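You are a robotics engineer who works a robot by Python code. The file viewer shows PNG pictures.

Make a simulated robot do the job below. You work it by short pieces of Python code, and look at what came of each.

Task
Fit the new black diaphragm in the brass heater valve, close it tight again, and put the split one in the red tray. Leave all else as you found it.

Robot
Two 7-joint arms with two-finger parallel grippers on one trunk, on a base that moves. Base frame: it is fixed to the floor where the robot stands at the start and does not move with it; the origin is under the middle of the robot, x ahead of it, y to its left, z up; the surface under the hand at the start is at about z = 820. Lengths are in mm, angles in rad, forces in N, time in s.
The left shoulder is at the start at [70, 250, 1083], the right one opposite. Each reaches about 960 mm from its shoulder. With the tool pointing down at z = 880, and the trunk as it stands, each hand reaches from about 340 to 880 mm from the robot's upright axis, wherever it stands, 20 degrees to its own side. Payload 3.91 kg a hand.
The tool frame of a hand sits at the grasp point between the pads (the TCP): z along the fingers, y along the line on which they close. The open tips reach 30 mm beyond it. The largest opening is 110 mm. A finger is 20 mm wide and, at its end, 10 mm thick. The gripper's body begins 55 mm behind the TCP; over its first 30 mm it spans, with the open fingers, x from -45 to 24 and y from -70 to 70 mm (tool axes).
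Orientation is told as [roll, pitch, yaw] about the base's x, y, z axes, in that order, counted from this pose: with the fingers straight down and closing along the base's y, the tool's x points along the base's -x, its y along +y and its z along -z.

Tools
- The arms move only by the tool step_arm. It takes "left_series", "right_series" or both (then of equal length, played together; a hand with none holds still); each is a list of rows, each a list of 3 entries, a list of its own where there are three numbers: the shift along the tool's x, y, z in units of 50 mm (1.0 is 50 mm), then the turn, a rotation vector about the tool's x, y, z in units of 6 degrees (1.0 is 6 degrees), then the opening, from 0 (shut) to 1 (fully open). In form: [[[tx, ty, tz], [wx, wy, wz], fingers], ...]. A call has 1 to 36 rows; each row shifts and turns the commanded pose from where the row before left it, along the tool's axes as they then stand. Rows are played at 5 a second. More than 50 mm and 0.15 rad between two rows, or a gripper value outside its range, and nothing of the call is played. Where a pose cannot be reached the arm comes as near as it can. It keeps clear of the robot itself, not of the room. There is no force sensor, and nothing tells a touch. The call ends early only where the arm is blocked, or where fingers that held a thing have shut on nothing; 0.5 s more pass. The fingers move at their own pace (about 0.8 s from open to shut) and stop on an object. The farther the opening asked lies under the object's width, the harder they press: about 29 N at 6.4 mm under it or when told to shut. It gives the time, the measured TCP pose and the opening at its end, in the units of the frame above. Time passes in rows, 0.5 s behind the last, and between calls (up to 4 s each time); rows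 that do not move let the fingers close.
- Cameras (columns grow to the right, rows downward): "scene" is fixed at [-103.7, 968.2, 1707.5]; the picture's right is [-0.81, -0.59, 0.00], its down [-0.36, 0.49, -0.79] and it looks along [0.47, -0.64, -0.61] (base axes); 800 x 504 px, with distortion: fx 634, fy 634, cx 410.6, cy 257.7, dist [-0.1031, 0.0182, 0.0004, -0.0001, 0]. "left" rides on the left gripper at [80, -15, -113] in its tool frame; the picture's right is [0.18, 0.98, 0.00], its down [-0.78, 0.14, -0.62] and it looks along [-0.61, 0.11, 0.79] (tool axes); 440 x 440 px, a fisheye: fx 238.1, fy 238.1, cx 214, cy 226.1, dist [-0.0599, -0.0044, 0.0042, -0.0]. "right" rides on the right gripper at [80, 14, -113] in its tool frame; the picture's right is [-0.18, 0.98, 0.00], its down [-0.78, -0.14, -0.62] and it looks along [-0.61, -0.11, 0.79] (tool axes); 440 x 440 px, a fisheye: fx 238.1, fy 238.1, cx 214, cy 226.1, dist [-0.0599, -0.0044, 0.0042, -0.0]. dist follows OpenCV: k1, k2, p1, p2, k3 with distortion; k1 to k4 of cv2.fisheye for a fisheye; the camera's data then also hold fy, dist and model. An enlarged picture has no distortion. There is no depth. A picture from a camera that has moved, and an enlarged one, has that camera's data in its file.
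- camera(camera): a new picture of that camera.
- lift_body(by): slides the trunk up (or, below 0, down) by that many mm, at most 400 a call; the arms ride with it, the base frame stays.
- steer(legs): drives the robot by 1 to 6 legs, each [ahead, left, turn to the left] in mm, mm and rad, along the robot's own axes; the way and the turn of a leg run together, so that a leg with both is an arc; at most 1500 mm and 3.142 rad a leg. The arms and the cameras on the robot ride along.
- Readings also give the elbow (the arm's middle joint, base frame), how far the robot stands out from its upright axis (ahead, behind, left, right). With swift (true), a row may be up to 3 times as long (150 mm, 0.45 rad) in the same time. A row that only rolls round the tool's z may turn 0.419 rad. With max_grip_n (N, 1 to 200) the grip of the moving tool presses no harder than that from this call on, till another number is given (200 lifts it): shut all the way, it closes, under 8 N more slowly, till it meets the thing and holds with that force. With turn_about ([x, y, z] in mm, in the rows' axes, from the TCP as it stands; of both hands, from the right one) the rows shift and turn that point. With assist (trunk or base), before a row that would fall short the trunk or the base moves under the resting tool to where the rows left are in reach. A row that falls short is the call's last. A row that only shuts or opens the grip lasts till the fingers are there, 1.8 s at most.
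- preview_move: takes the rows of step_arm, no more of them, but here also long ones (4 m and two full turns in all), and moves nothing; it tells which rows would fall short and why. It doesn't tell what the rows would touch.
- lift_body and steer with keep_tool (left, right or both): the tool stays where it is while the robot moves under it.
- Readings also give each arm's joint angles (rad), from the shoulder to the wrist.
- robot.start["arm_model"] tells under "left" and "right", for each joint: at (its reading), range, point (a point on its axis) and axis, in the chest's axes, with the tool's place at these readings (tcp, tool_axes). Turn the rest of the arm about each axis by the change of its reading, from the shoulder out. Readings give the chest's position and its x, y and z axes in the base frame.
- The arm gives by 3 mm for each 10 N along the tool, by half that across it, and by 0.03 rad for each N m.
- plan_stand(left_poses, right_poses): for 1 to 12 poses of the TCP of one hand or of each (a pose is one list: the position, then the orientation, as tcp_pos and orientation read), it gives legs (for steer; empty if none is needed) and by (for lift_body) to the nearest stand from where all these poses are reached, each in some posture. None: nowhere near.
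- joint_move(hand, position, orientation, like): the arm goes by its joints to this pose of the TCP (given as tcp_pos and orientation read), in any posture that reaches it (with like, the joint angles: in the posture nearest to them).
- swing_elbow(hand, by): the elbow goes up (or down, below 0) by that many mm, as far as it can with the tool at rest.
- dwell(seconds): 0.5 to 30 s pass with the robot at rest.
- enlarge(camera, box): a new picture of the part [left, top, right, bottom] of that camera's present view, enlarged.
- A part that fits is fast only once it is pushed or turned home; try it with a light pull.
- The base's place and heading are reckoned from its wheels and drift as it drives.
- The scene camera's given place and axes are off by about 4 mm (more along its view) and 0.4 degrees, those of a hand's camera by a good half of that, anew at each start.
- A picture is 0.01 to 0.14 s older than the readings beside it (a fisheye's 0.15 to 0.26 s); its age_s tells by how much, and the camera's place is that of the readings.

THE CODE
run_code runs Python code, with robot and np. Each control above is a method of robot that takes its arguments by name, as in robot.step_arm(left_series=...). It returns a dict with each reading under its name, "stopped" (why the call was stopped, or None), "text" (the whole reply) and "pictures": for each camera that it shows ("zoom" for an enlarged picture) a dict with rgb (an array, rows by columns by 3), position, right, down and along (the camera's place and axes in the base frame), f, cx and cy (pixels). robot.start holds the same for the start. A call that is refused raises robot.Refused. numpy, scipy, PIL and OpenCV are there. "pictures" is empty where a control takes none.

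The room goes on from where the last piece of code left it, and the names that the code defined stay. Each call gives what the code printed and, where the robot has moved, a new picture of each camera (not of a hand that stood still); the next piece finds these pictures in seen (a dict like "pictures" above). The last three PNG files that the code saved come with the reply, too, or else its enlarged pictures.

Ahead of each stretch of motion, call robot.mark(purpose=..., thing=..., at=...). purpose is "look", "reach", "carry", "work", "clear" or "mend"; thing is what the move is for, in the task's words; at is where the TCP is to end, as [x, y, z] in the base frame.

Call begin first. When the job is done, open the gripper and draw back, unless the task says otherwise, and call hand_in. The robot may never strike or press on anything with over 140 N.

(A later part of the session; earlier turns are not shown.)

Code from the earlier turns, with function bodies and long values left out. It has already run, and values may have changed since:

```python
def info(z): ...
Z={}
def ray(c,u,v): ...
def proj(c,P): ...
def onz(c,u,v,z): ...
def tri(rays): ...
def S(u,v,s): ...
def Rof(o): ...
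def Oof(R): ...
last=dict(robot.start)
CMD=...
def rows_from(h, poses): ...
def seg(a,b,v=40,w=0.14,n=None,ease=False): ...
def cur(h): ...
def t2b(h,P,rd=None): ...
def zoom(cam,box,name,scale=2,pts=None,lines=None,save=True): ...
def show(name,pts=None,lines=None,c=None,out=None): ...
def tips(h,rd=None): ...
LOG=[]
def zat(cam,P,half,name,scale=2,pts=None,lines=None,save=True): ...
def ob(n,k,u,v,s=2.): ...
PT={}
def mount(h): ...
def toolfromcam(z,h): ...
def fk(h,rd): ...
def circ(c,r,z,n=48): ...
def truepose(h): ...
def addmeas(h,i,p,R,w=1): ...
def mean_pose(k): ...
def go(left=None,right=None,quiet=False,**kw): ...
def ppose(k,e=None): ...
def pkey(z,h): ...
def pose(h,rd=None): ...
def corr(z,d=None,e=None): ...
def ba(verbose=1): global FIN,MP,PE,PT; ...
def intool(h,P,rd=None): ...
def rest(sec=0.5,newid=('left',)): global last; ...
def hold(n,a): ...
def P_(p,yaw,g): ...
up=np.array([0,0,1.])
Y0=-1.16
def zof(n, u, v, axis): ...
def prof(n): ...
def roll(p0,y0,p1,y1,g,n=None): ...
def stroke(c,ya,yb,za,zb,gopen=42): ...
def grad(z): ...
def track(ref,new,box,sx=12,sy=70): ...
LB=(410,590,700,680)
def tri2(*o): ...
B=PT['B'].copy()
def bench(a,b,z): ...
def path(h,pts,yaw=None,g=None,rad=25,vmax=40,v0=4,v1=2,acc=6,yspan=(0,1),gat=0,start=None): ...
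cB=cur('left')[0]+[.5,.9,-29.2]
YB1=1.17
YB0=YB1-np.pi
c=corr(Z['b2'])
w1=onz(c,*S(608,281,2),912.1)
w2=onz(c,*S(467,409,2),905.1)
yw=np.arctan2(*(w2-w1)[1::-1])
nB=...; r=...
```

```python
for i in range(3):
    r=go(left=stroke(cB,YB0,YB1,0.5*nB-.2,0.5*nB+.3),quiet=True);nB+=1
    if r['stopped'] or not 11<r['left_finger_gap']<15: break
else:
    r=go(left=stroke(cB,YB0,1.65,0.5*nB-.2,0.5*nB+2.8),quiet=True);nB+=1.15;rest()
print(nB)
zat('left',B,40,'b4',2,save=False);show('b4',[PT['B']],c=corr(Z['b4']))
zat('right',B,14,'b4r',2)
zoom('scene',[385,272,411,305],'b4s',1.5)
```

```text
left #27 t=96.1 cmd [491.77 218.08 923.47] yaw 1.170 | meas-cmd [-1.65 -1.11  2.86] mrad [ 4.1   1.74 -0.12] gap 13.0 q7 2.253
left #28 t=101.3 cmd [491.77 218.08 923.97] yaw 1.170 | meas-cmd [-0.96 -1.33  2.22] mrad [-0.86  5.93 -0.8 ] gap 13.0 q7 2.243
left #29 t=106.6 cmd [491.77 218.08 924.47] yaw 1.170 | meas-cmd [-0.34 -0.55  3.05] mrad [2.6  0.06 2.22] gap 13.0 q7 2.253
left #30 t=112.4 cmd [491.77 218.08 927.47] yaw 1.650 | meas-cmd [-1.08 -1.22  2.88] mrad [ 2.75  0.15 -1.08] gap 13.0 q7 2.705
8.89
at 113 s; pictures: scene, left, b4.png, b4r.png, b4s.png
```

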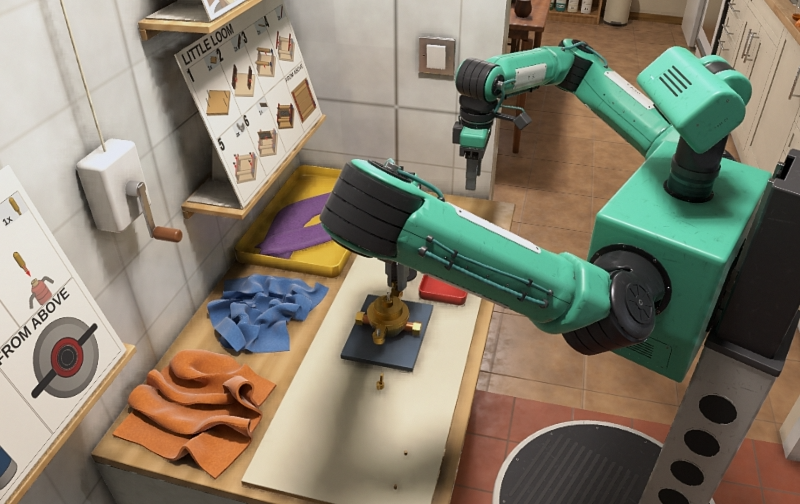

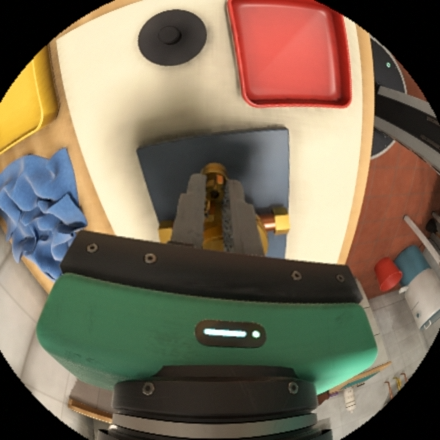

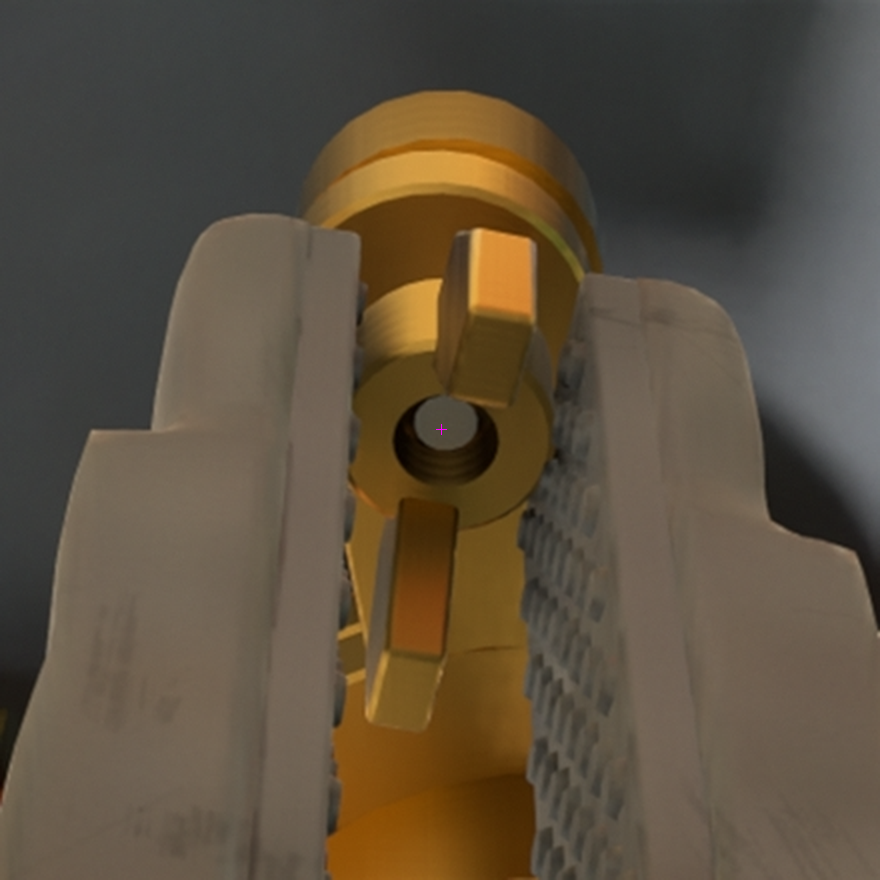

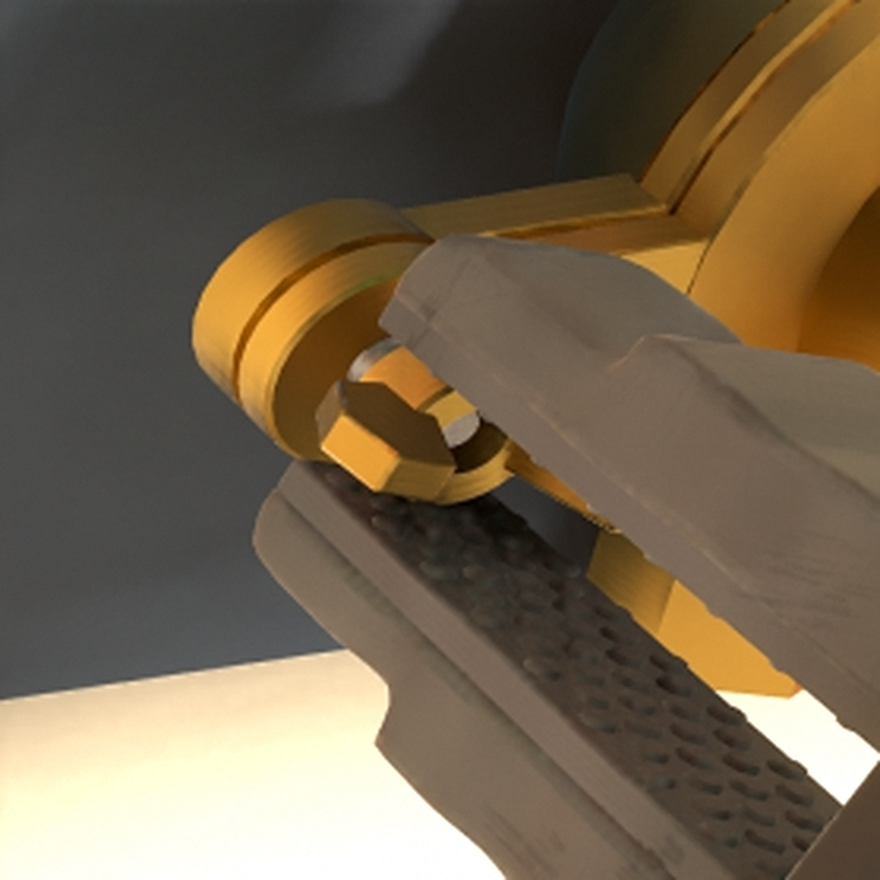

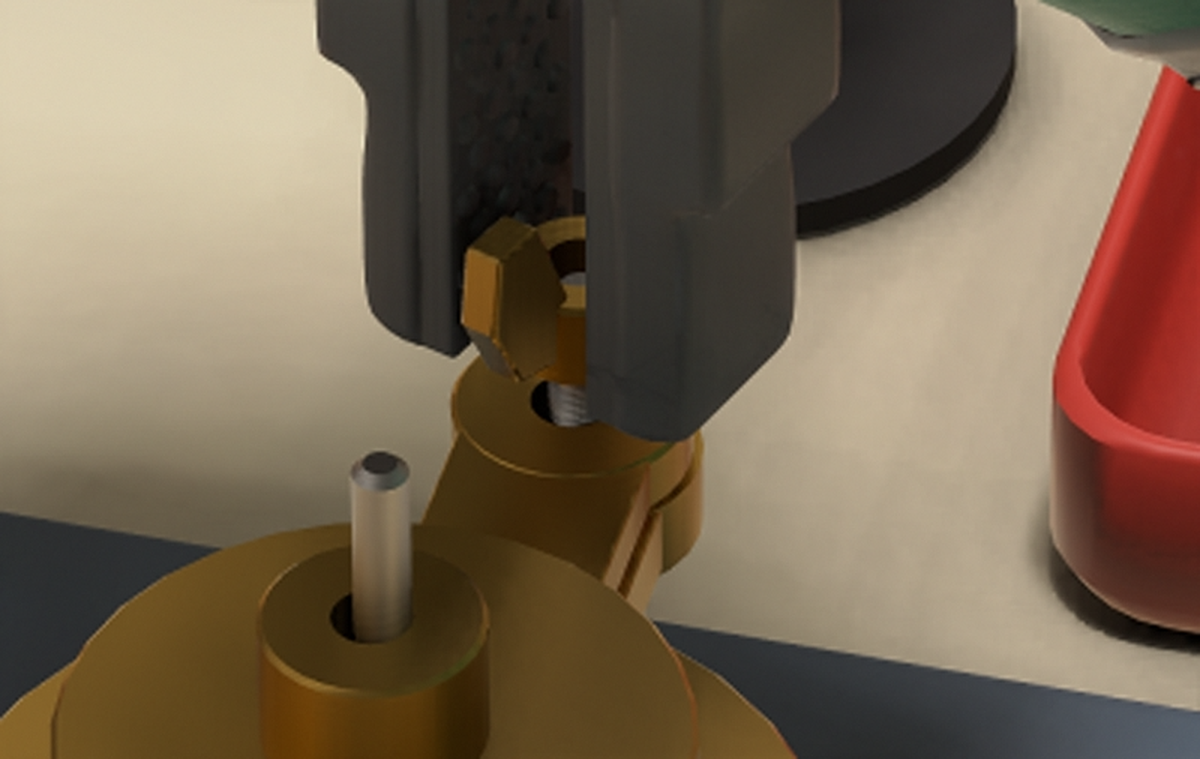

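```python
pkB=bench(55,135,860.3);YBp=1.65
robot.mark(purpose='carry',thing='far wing nut of the heater valve',at=pkB.tolist())
p=cur('left')[0]
ps=path('left',[[p[0],p[1],988],[pkB[0],pkB[1],988],pkB],rad=[36,55],acc=5,v0=3,v1=2);print(len(ps))
r=go(left=ps);rest()
zat('left',pkB-up*20,45,'k3',2)
zat('scene',pkB-up*22,16,'k3s',1.5)
zat('right',pkB-up*22,12,'k3r',2)
```

```text
20
left #32 t=117.3 cmd [462.58 423.87 860.3 ] yaw 1.650 | meas-cmd [ 0.28 -1.08  1.79] mrad [ 2.2   0.1  -2.48] gap 13.0 q7 2.323
     q [-0.675, 1.927, 0.435, 2.077, 1.686, -1.204, 2.323] elbow [174.3, 624.4, 1188.3]
at 118 s; pictures: scene, left, k3.png, k3s.png, k3r.png
```

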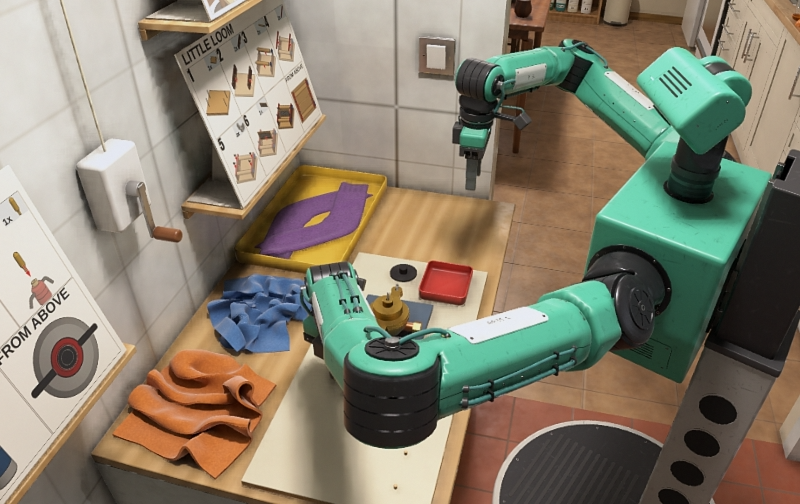

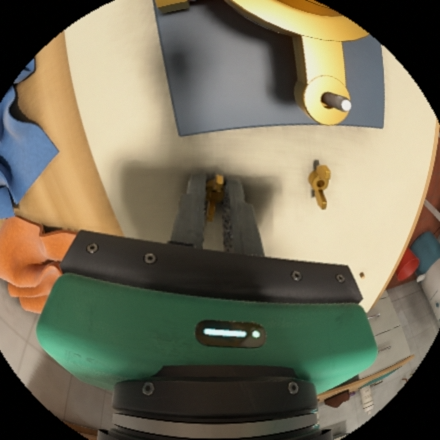

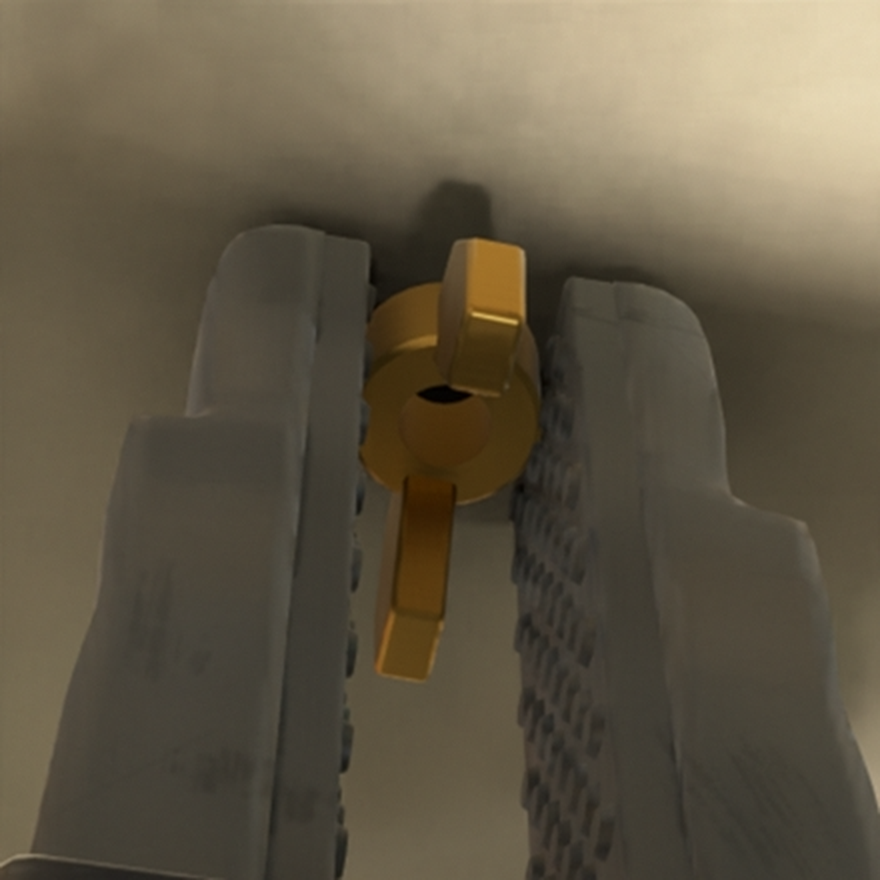

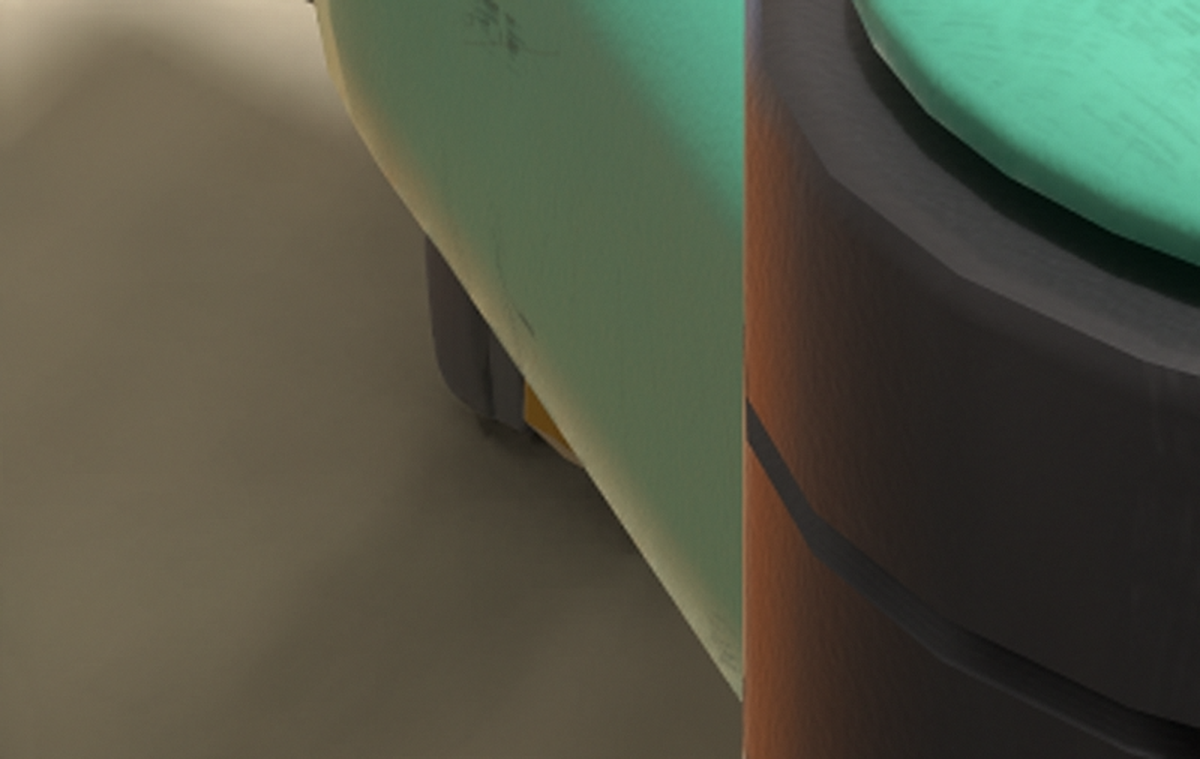

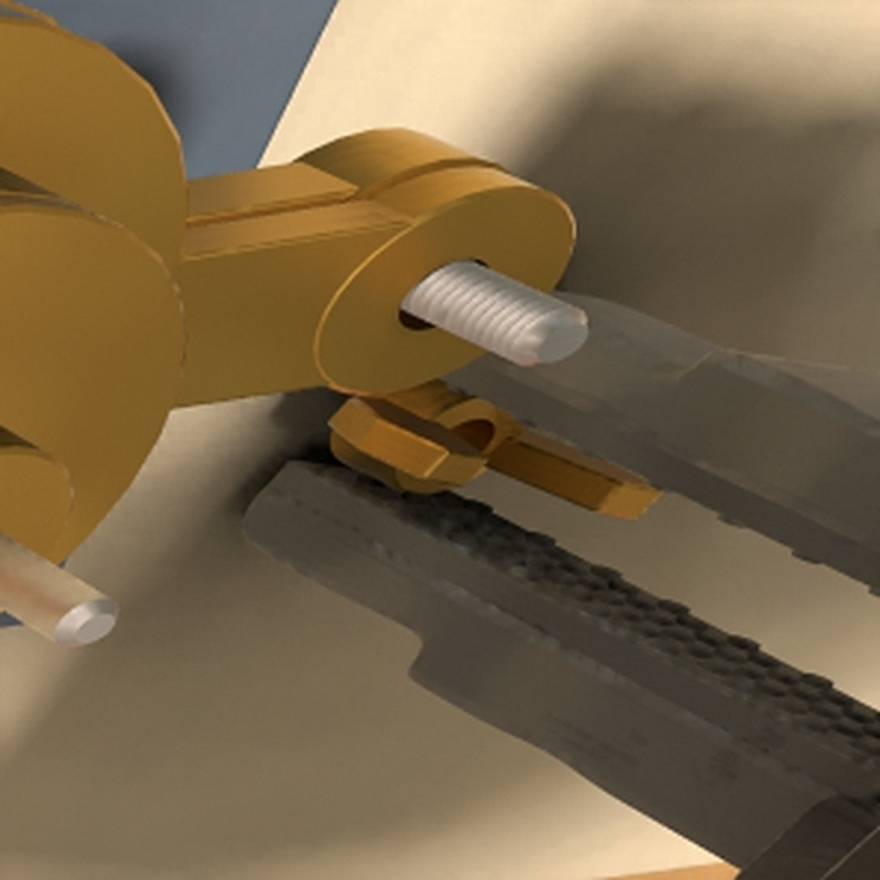

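```python
A=PT['A'].copy();B=PT['B'].copy();V=(A+B)/2
zb=zof('s5',384,616,V);zs=zof('s1',608,297,V);print('boss top',zb,'step top',zs,'pin',zof('s5',380,464,V))
r=go(left=[P_(pkB,YBp,42)],quiet=True)
zat('left',pkB-up*20,45,'k4',2)
YC=0.403
gC=np.array([465.15+.7,279.0+.9,zs+32.5-2.3])
robot.mark(purpose='reach',thing='cover of the heater valve',at=[465,279,zs+32])
ps=path('left',[[pkB[0],pkB[1],985],[gC[0],gC[1],985],gC],yaw=YC,rad=[55,14],yspan=(.1,.82));print(len(ps))
r=go(left=ps);rest()
zat('left',V,105,'c1',2,save=False);show('c1',[PT[k] for k in ('A','B','pin')],c=corr(Z['c1']))
zat('right',V+up*10,30,'c1r',2,save=False);show('c1r',np.vstack([[PT[k] for k in ('A','B','pin')],tips('left')]),c=corr(Z['c1r']))
```

```text
boss top 922.0637106551228 step top 909.1201578753113 pin 939.207881139262
left #34 t=118.3 cmd [462.58 423.87 860.3 ] yaw 1.650 | meas-cmd [-0.07 -0.13  2.63] mrad [ 1.35  0.88 -2.37] gap 41.7 q7 2.321
17
left #35 t=122.0 cmd [465.85 279.9  939.32] yaw 0.403 | meas-cmd [-0.22 -0.5   2.49] mrad [ 8.5  -0.06 -2.65] gap 41.7 q7 1.395
     q [-0.74, 2.236, 0.716, 2.173, 1.894, -1.204, 1.395] elbow [254.1, 557.1, 1262.9]
at 123 s; pictures: scene, left, k4.png, c1.png, c1r.png
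```

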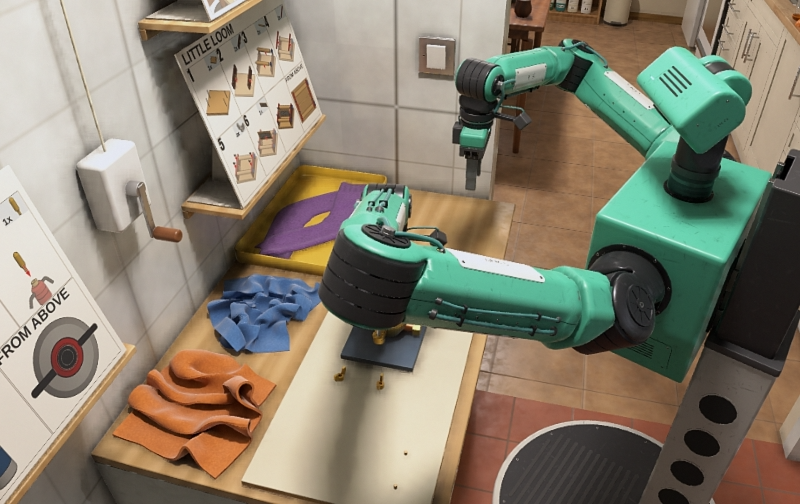

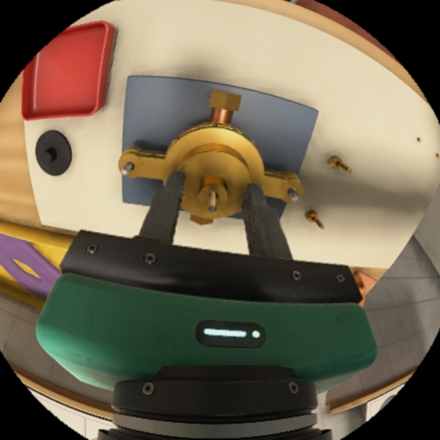

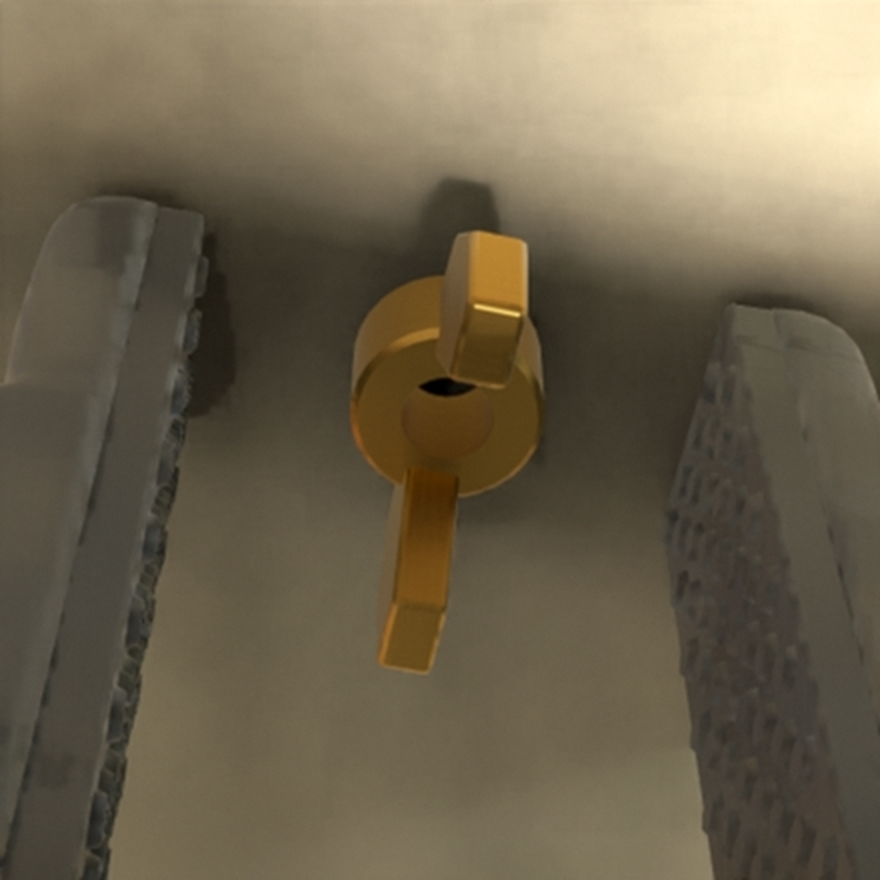

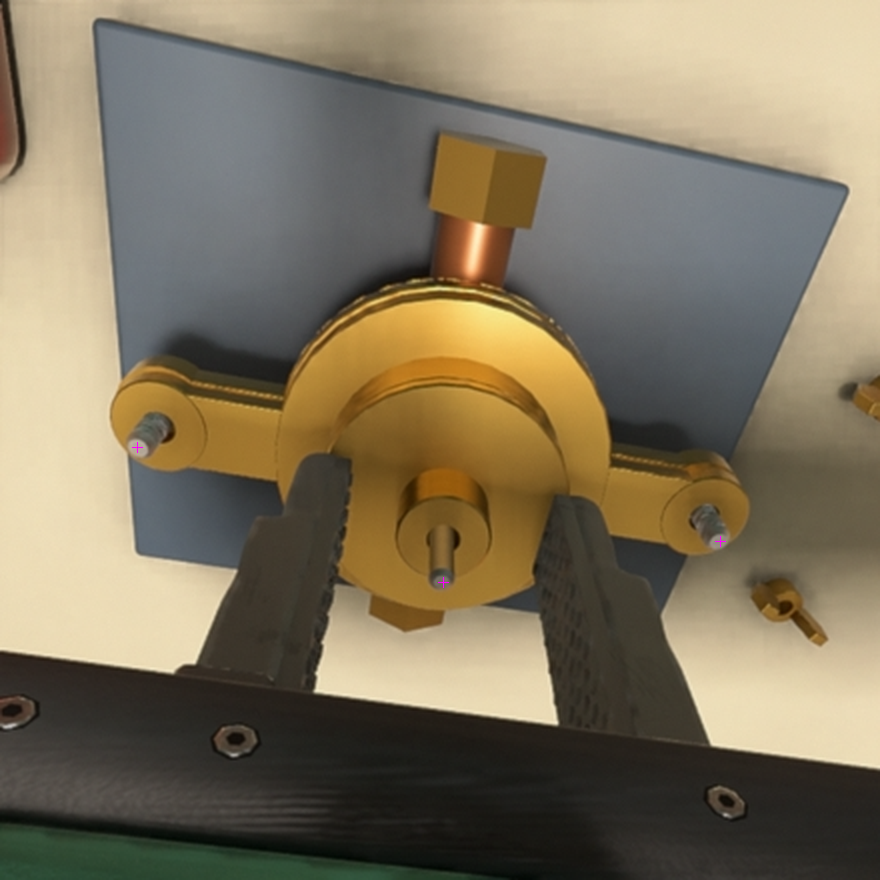

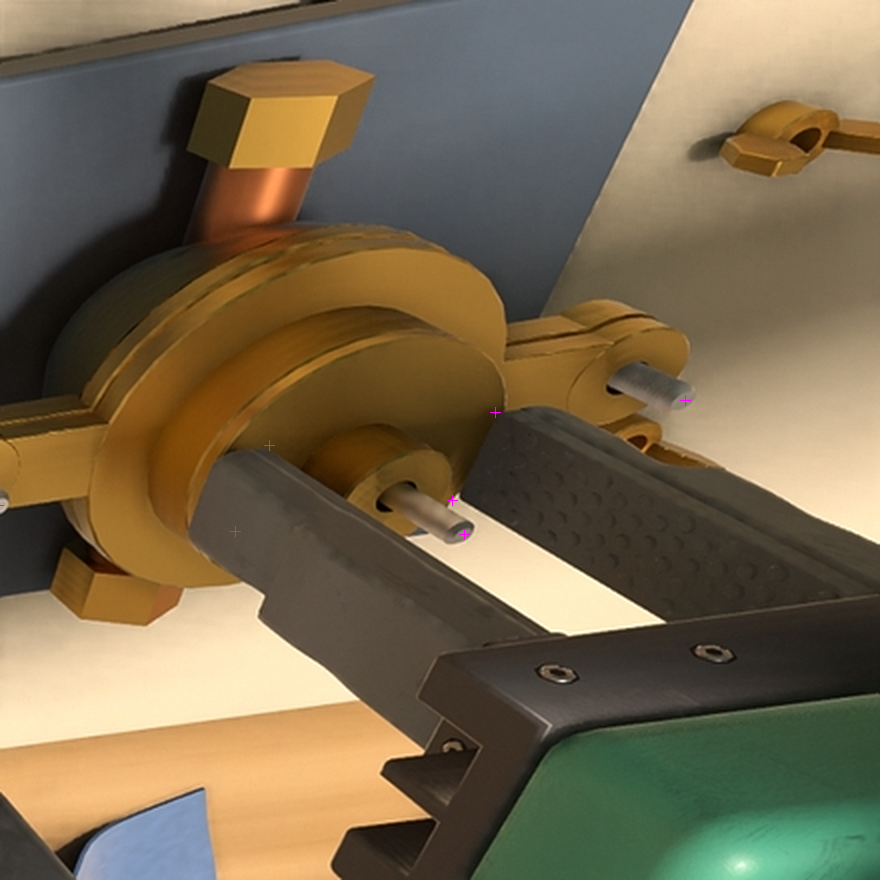

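```python
def zs_(cam,P,half,name,pts=None,lines=None,scale=2):
    zat(cam,P,half,name,scale if cam!='scene' else 1.5,save=False);show(name,pts,lines,c=corr(Z[name]))
zs_('left',A-up*7,22,'c1A',[A]);zs_('left',B-up*7,22,'c1B',[B]);zs_('left',PT['pin']-up*15,26,'c1P',[PT['pin']])
print(last['left_orientation'],Oof(last['tp']['left'][1])*1000,Oof(fk('left',last)[1])*1000)
```

```text
[0.008, -0.003, 0.4] [  7.49  -3.76 400.59] [  6.63  -9.02 400.65]
at 123 s; pictures: c1A.png, c1B.png, c1P.png
```

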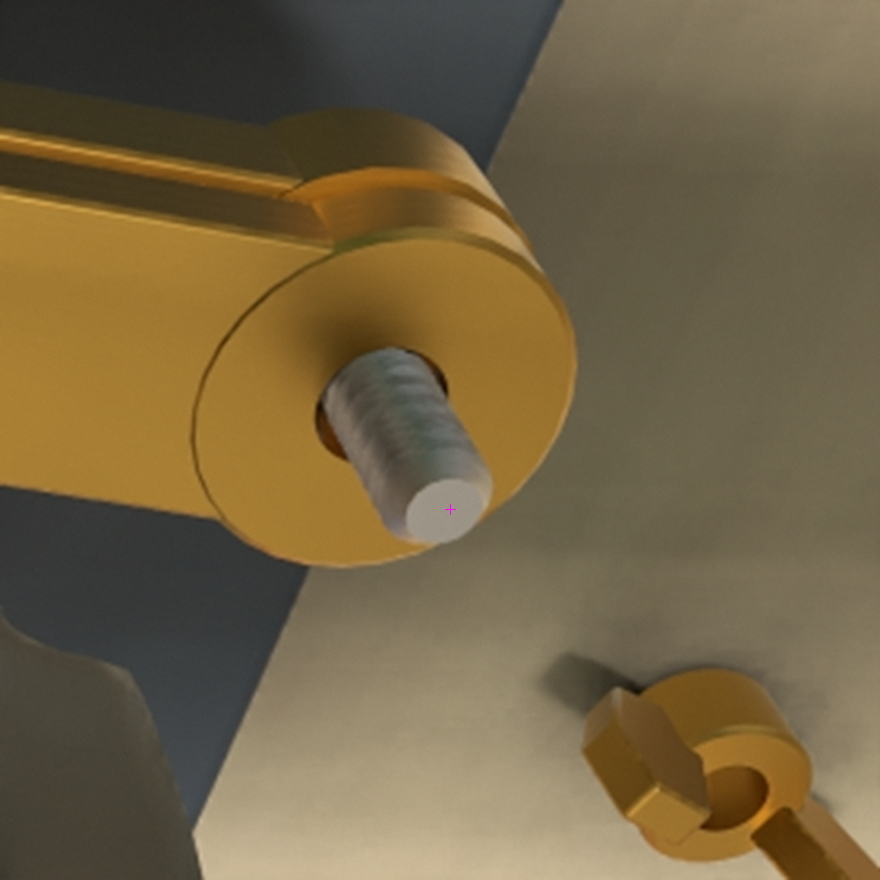

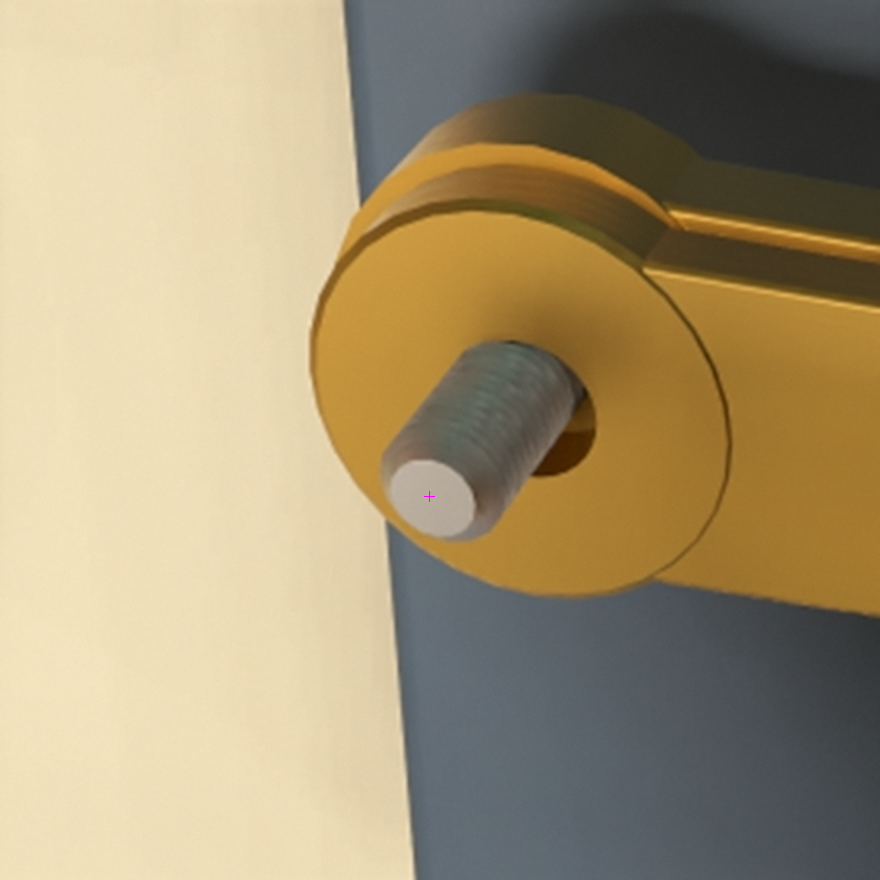

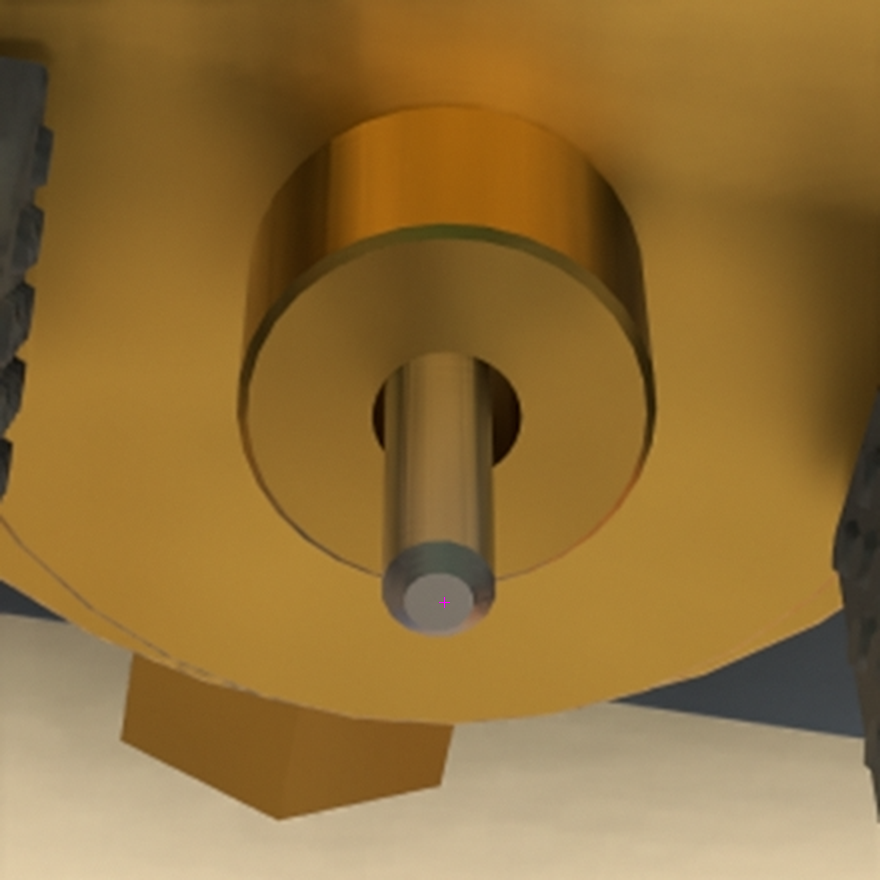

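```python
ob('c1A','A',445,511,3);ob('c1B','B',432,498,3);ob('c1P','pin',438,602,3)
ob('c1','c2',95,20,3);ob('c1','c1',849,187,3);ob('c1','c3',136,554,3)
ba(0)
c=corr(Z['c1P']);boss=onz(c,*S(447,416,2),922.1);print('boss',boss,intool('left',boss),pose('left')[0],Oof(pose('left')[1])*1000)
zl=PT['A'][2]-13.45
lA=onz(corr(Z['c1A']),*S(383,404,2),zl);lB=onz(corr(Z['c1B']),*S(522,405,2),zl);print('lugs',lA,lB,(lA+lB)/2,lA-PT['A'],lB-PT['B'])
print('nut B',onz(corr(Z['c1A']),*S(730,798,2),840))
zs_('scene',bench(17,135,840),30,'nuts')
```

```text
cost 20.4 fin [-0.14  0.09]
left [-0.57  1.98 -1.28  2.94  1.3  -2.91] +- [0.23 0.4  0.51 1.57 1.33 1.21]
right [-0.18  1.89  3.99 -1.45  0.11  0.62] +- [0.82 0.99 1.13 2.47 2.14 1.78]
scene [ -0.82   0.6   -3.77   2.08  -5.56 -11.09] +- [2.69 2.45 2.38 1.99 2.19 1.7 ]
A [439.08 338.69 905.06] +- [0.2  0.22 0.58]
B [490.9  217.25 905.06] +- [0.24 0.25 0.58]
bc [413.    -6.61 830.5 ] +- [0.86 1.45 2.29]
knob [556.53 111.79 850.67] +- [0.75 0.85 1.33]
peg1 [269.29 479.82 838.46] +- [0.47 0.62 1.31]
peg2 [243.85 539.62 838.21] +- [0.52 0.57 1.29]
pin [464.99 278.02 938.96] +- [0.2  0.19 0.58]
[]
boss [465.43 278.75 922.1 ] [ 0.25 -0.76 19.99] [465.37 279.38 942.09] [  7.61  -3.34 400.31]
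lugs [439.62 339.76 891.61] [491.41 218.02 891.61] [465.51 278.89 891.61] [  0.54   1.07 -13.45] [  0.51   0.77 -13.45]
nut B [463.16 423.34 840.  ]
at 123 s; pictures: nuts.png
```

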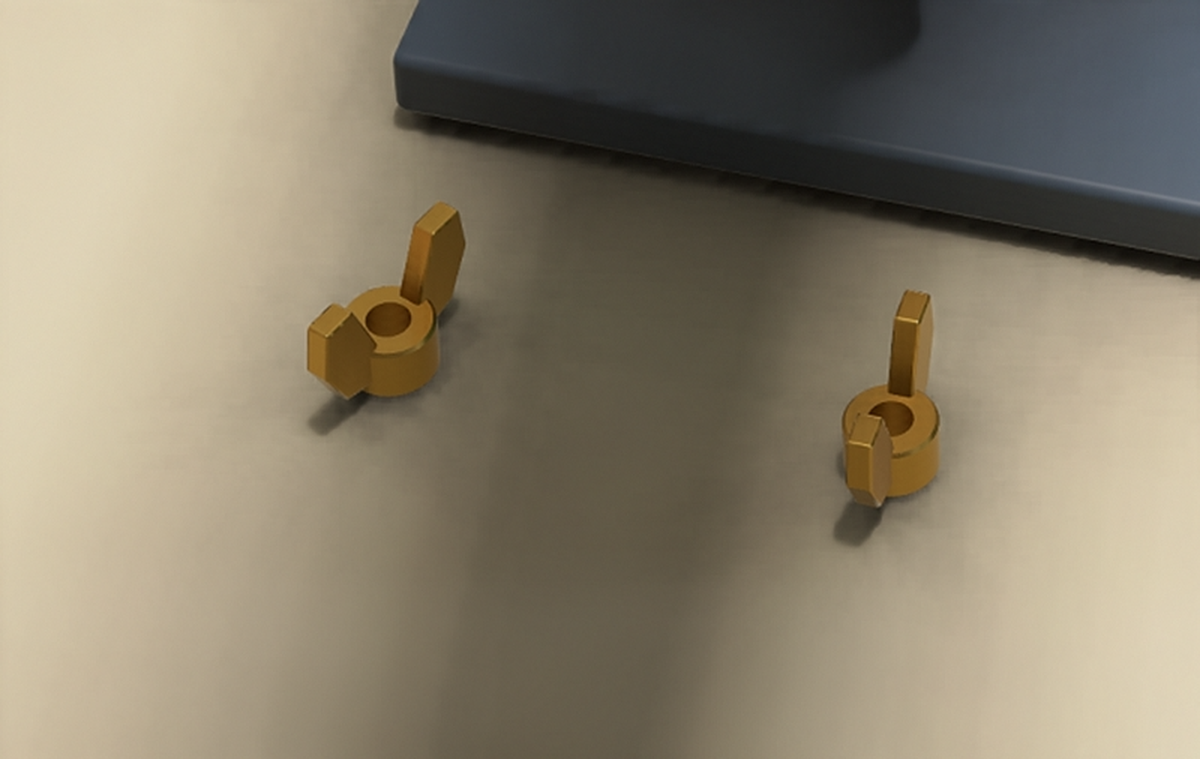

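```python
def resync(h,k=1.,ko=.75):
    p,R=pose(h);o=Oof(R);e=(o-CMD[h]['o']+np.pi)%(2*np.pi)-np.pi
    CMD[h]['p']=CMD[h]['p']+k*(p-CMD[h]['p']);CMD[h]['o']=CMD[h]['o']+ko*e
A=PT['A'].copy();B=PT['B'].copy();V=(A+B)/2
resync('left')
gC=np.array([465.3,278.5,941.3])
r=go(left=[P_(gC,YC,42),P_(gC,YC,0)],quiet=True)
pkC=bench(25,265,886)
robot.mark(purpose='carry',thing='cover of the heater valve',at=pkC.tolist())
if 17<r['left_finger_gap']<21:
    r=go(left=path('left',[[V[0],V[1],945],[V[0],V[1],1012]],rad=2,vmax=14,acc=2.5,v0=2,v1=5),quiet=True);rest()
zs_('left',V+up*30,110,'c2')
zs_('right',V+up*20,40,'c2r')
zs_('scene',V,42,'c2s')
```

```text
left #37 t=123.3 cmd [465.3 278.5 941.3] yaw 0.403 | meas-cmd [-0.39 -0.51  0.33] mrad [-3.69  0.77 -0.21] gap 19.6 q7 1.393
left #38 t=125.7 cmd [ 464.99  277.97 1012.  ] yaw 0.403 | meas-cmd [-0.58  1.08  0.41] mrad [-4.11 -0.39 -0.67] gap 19.6 q7 1.337
at 126 s; pictures: scene, left, c2.png, c2r.png, c2s.png
```

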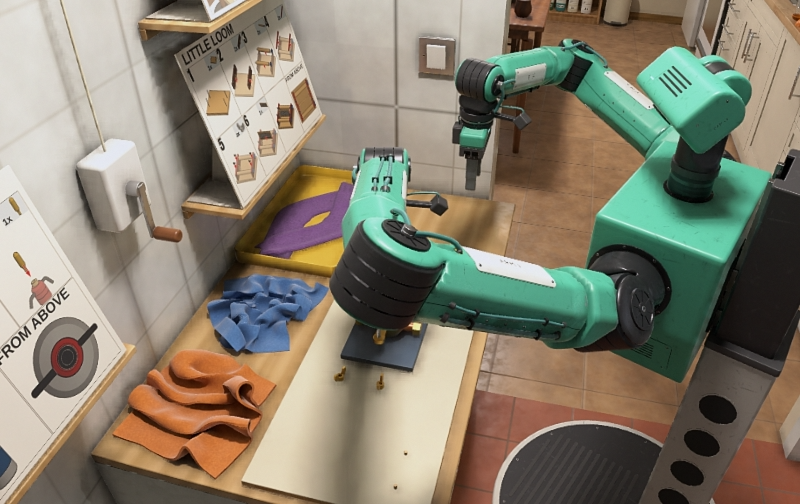

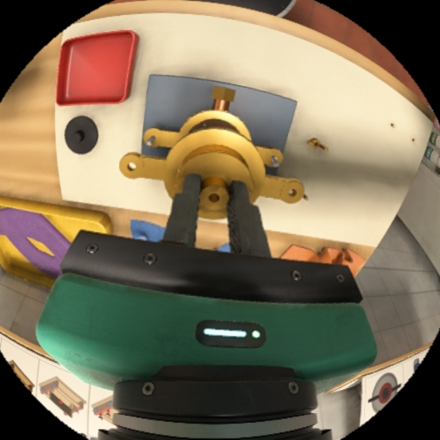

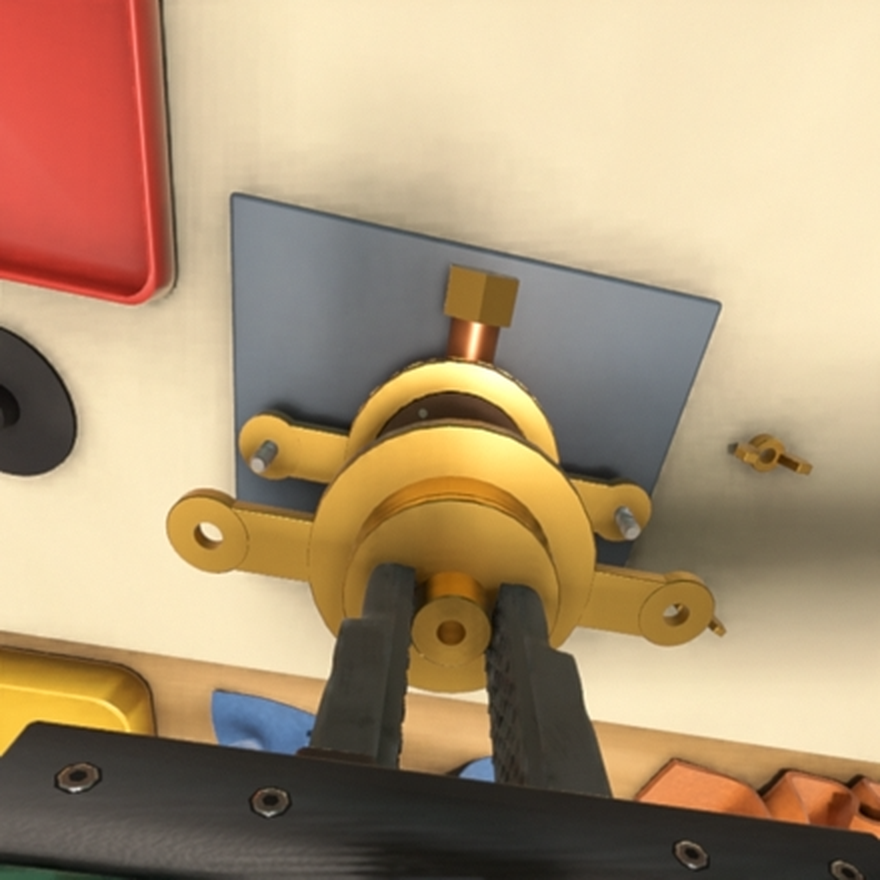

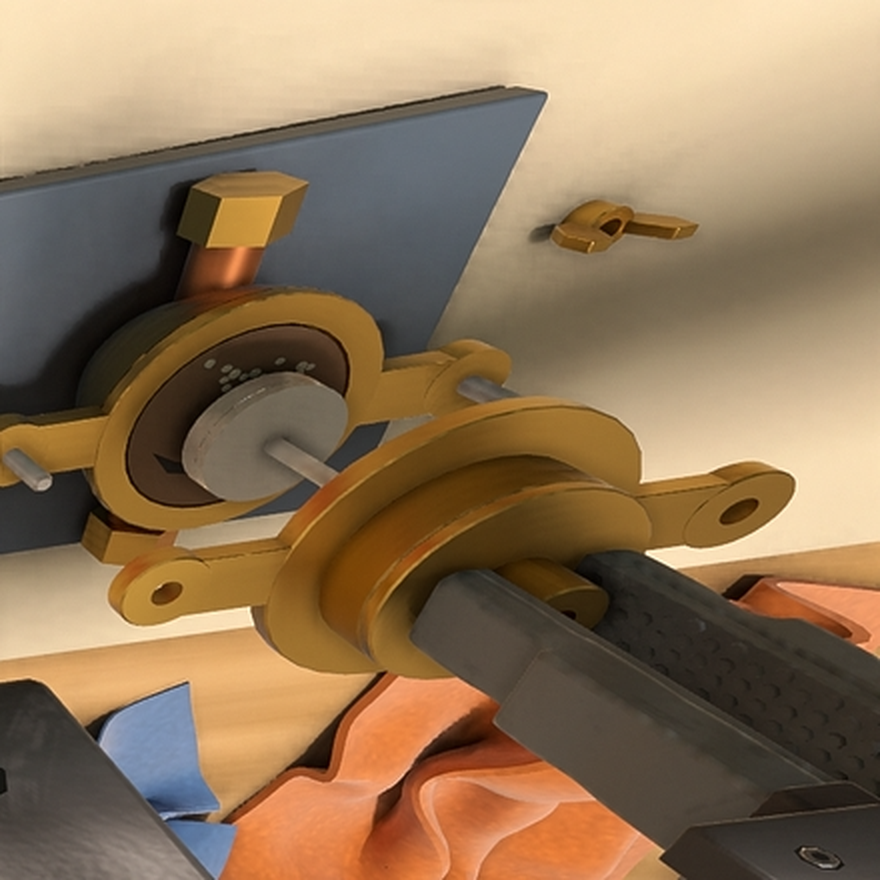

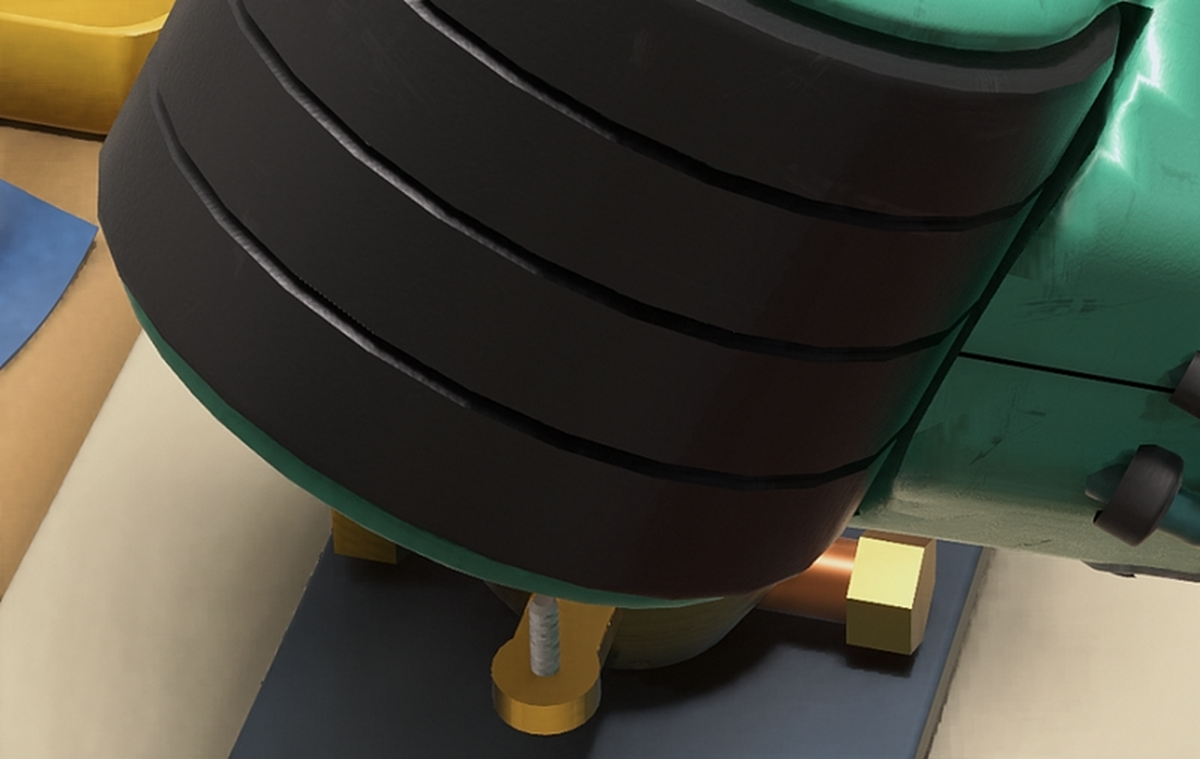

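```python
pkC=bench(25,265,885.6)
ps=path('left',[[pkC[0],pkC[1],1005],pkC],rad=85,acc=7,v0=6,v1=2);print(len(ps))
r=go(left=ps);rest()
zs_('left',pkC-up*40,110,'c3')
zs_('right',V,26,'c3r')
zs_('scene',V,32,'c3s')
```

```text
17
left #40 t=129.8 cmd [384.14 531.57 885.6 ] yaw 0.403 | meas-cmd [0.65 0.56 1.14] mrad [-3.27  0.12 -1.78] gap 19.6 q7 0.761
     q [-0.496, 1.295, 0.665, 2.1, 1.435, -1.819, 0.761] elbow [40.4, 640.6, 989.2]
at 130 s; pictures: scene, left, c3.png, c3r.png, c3s.png
```

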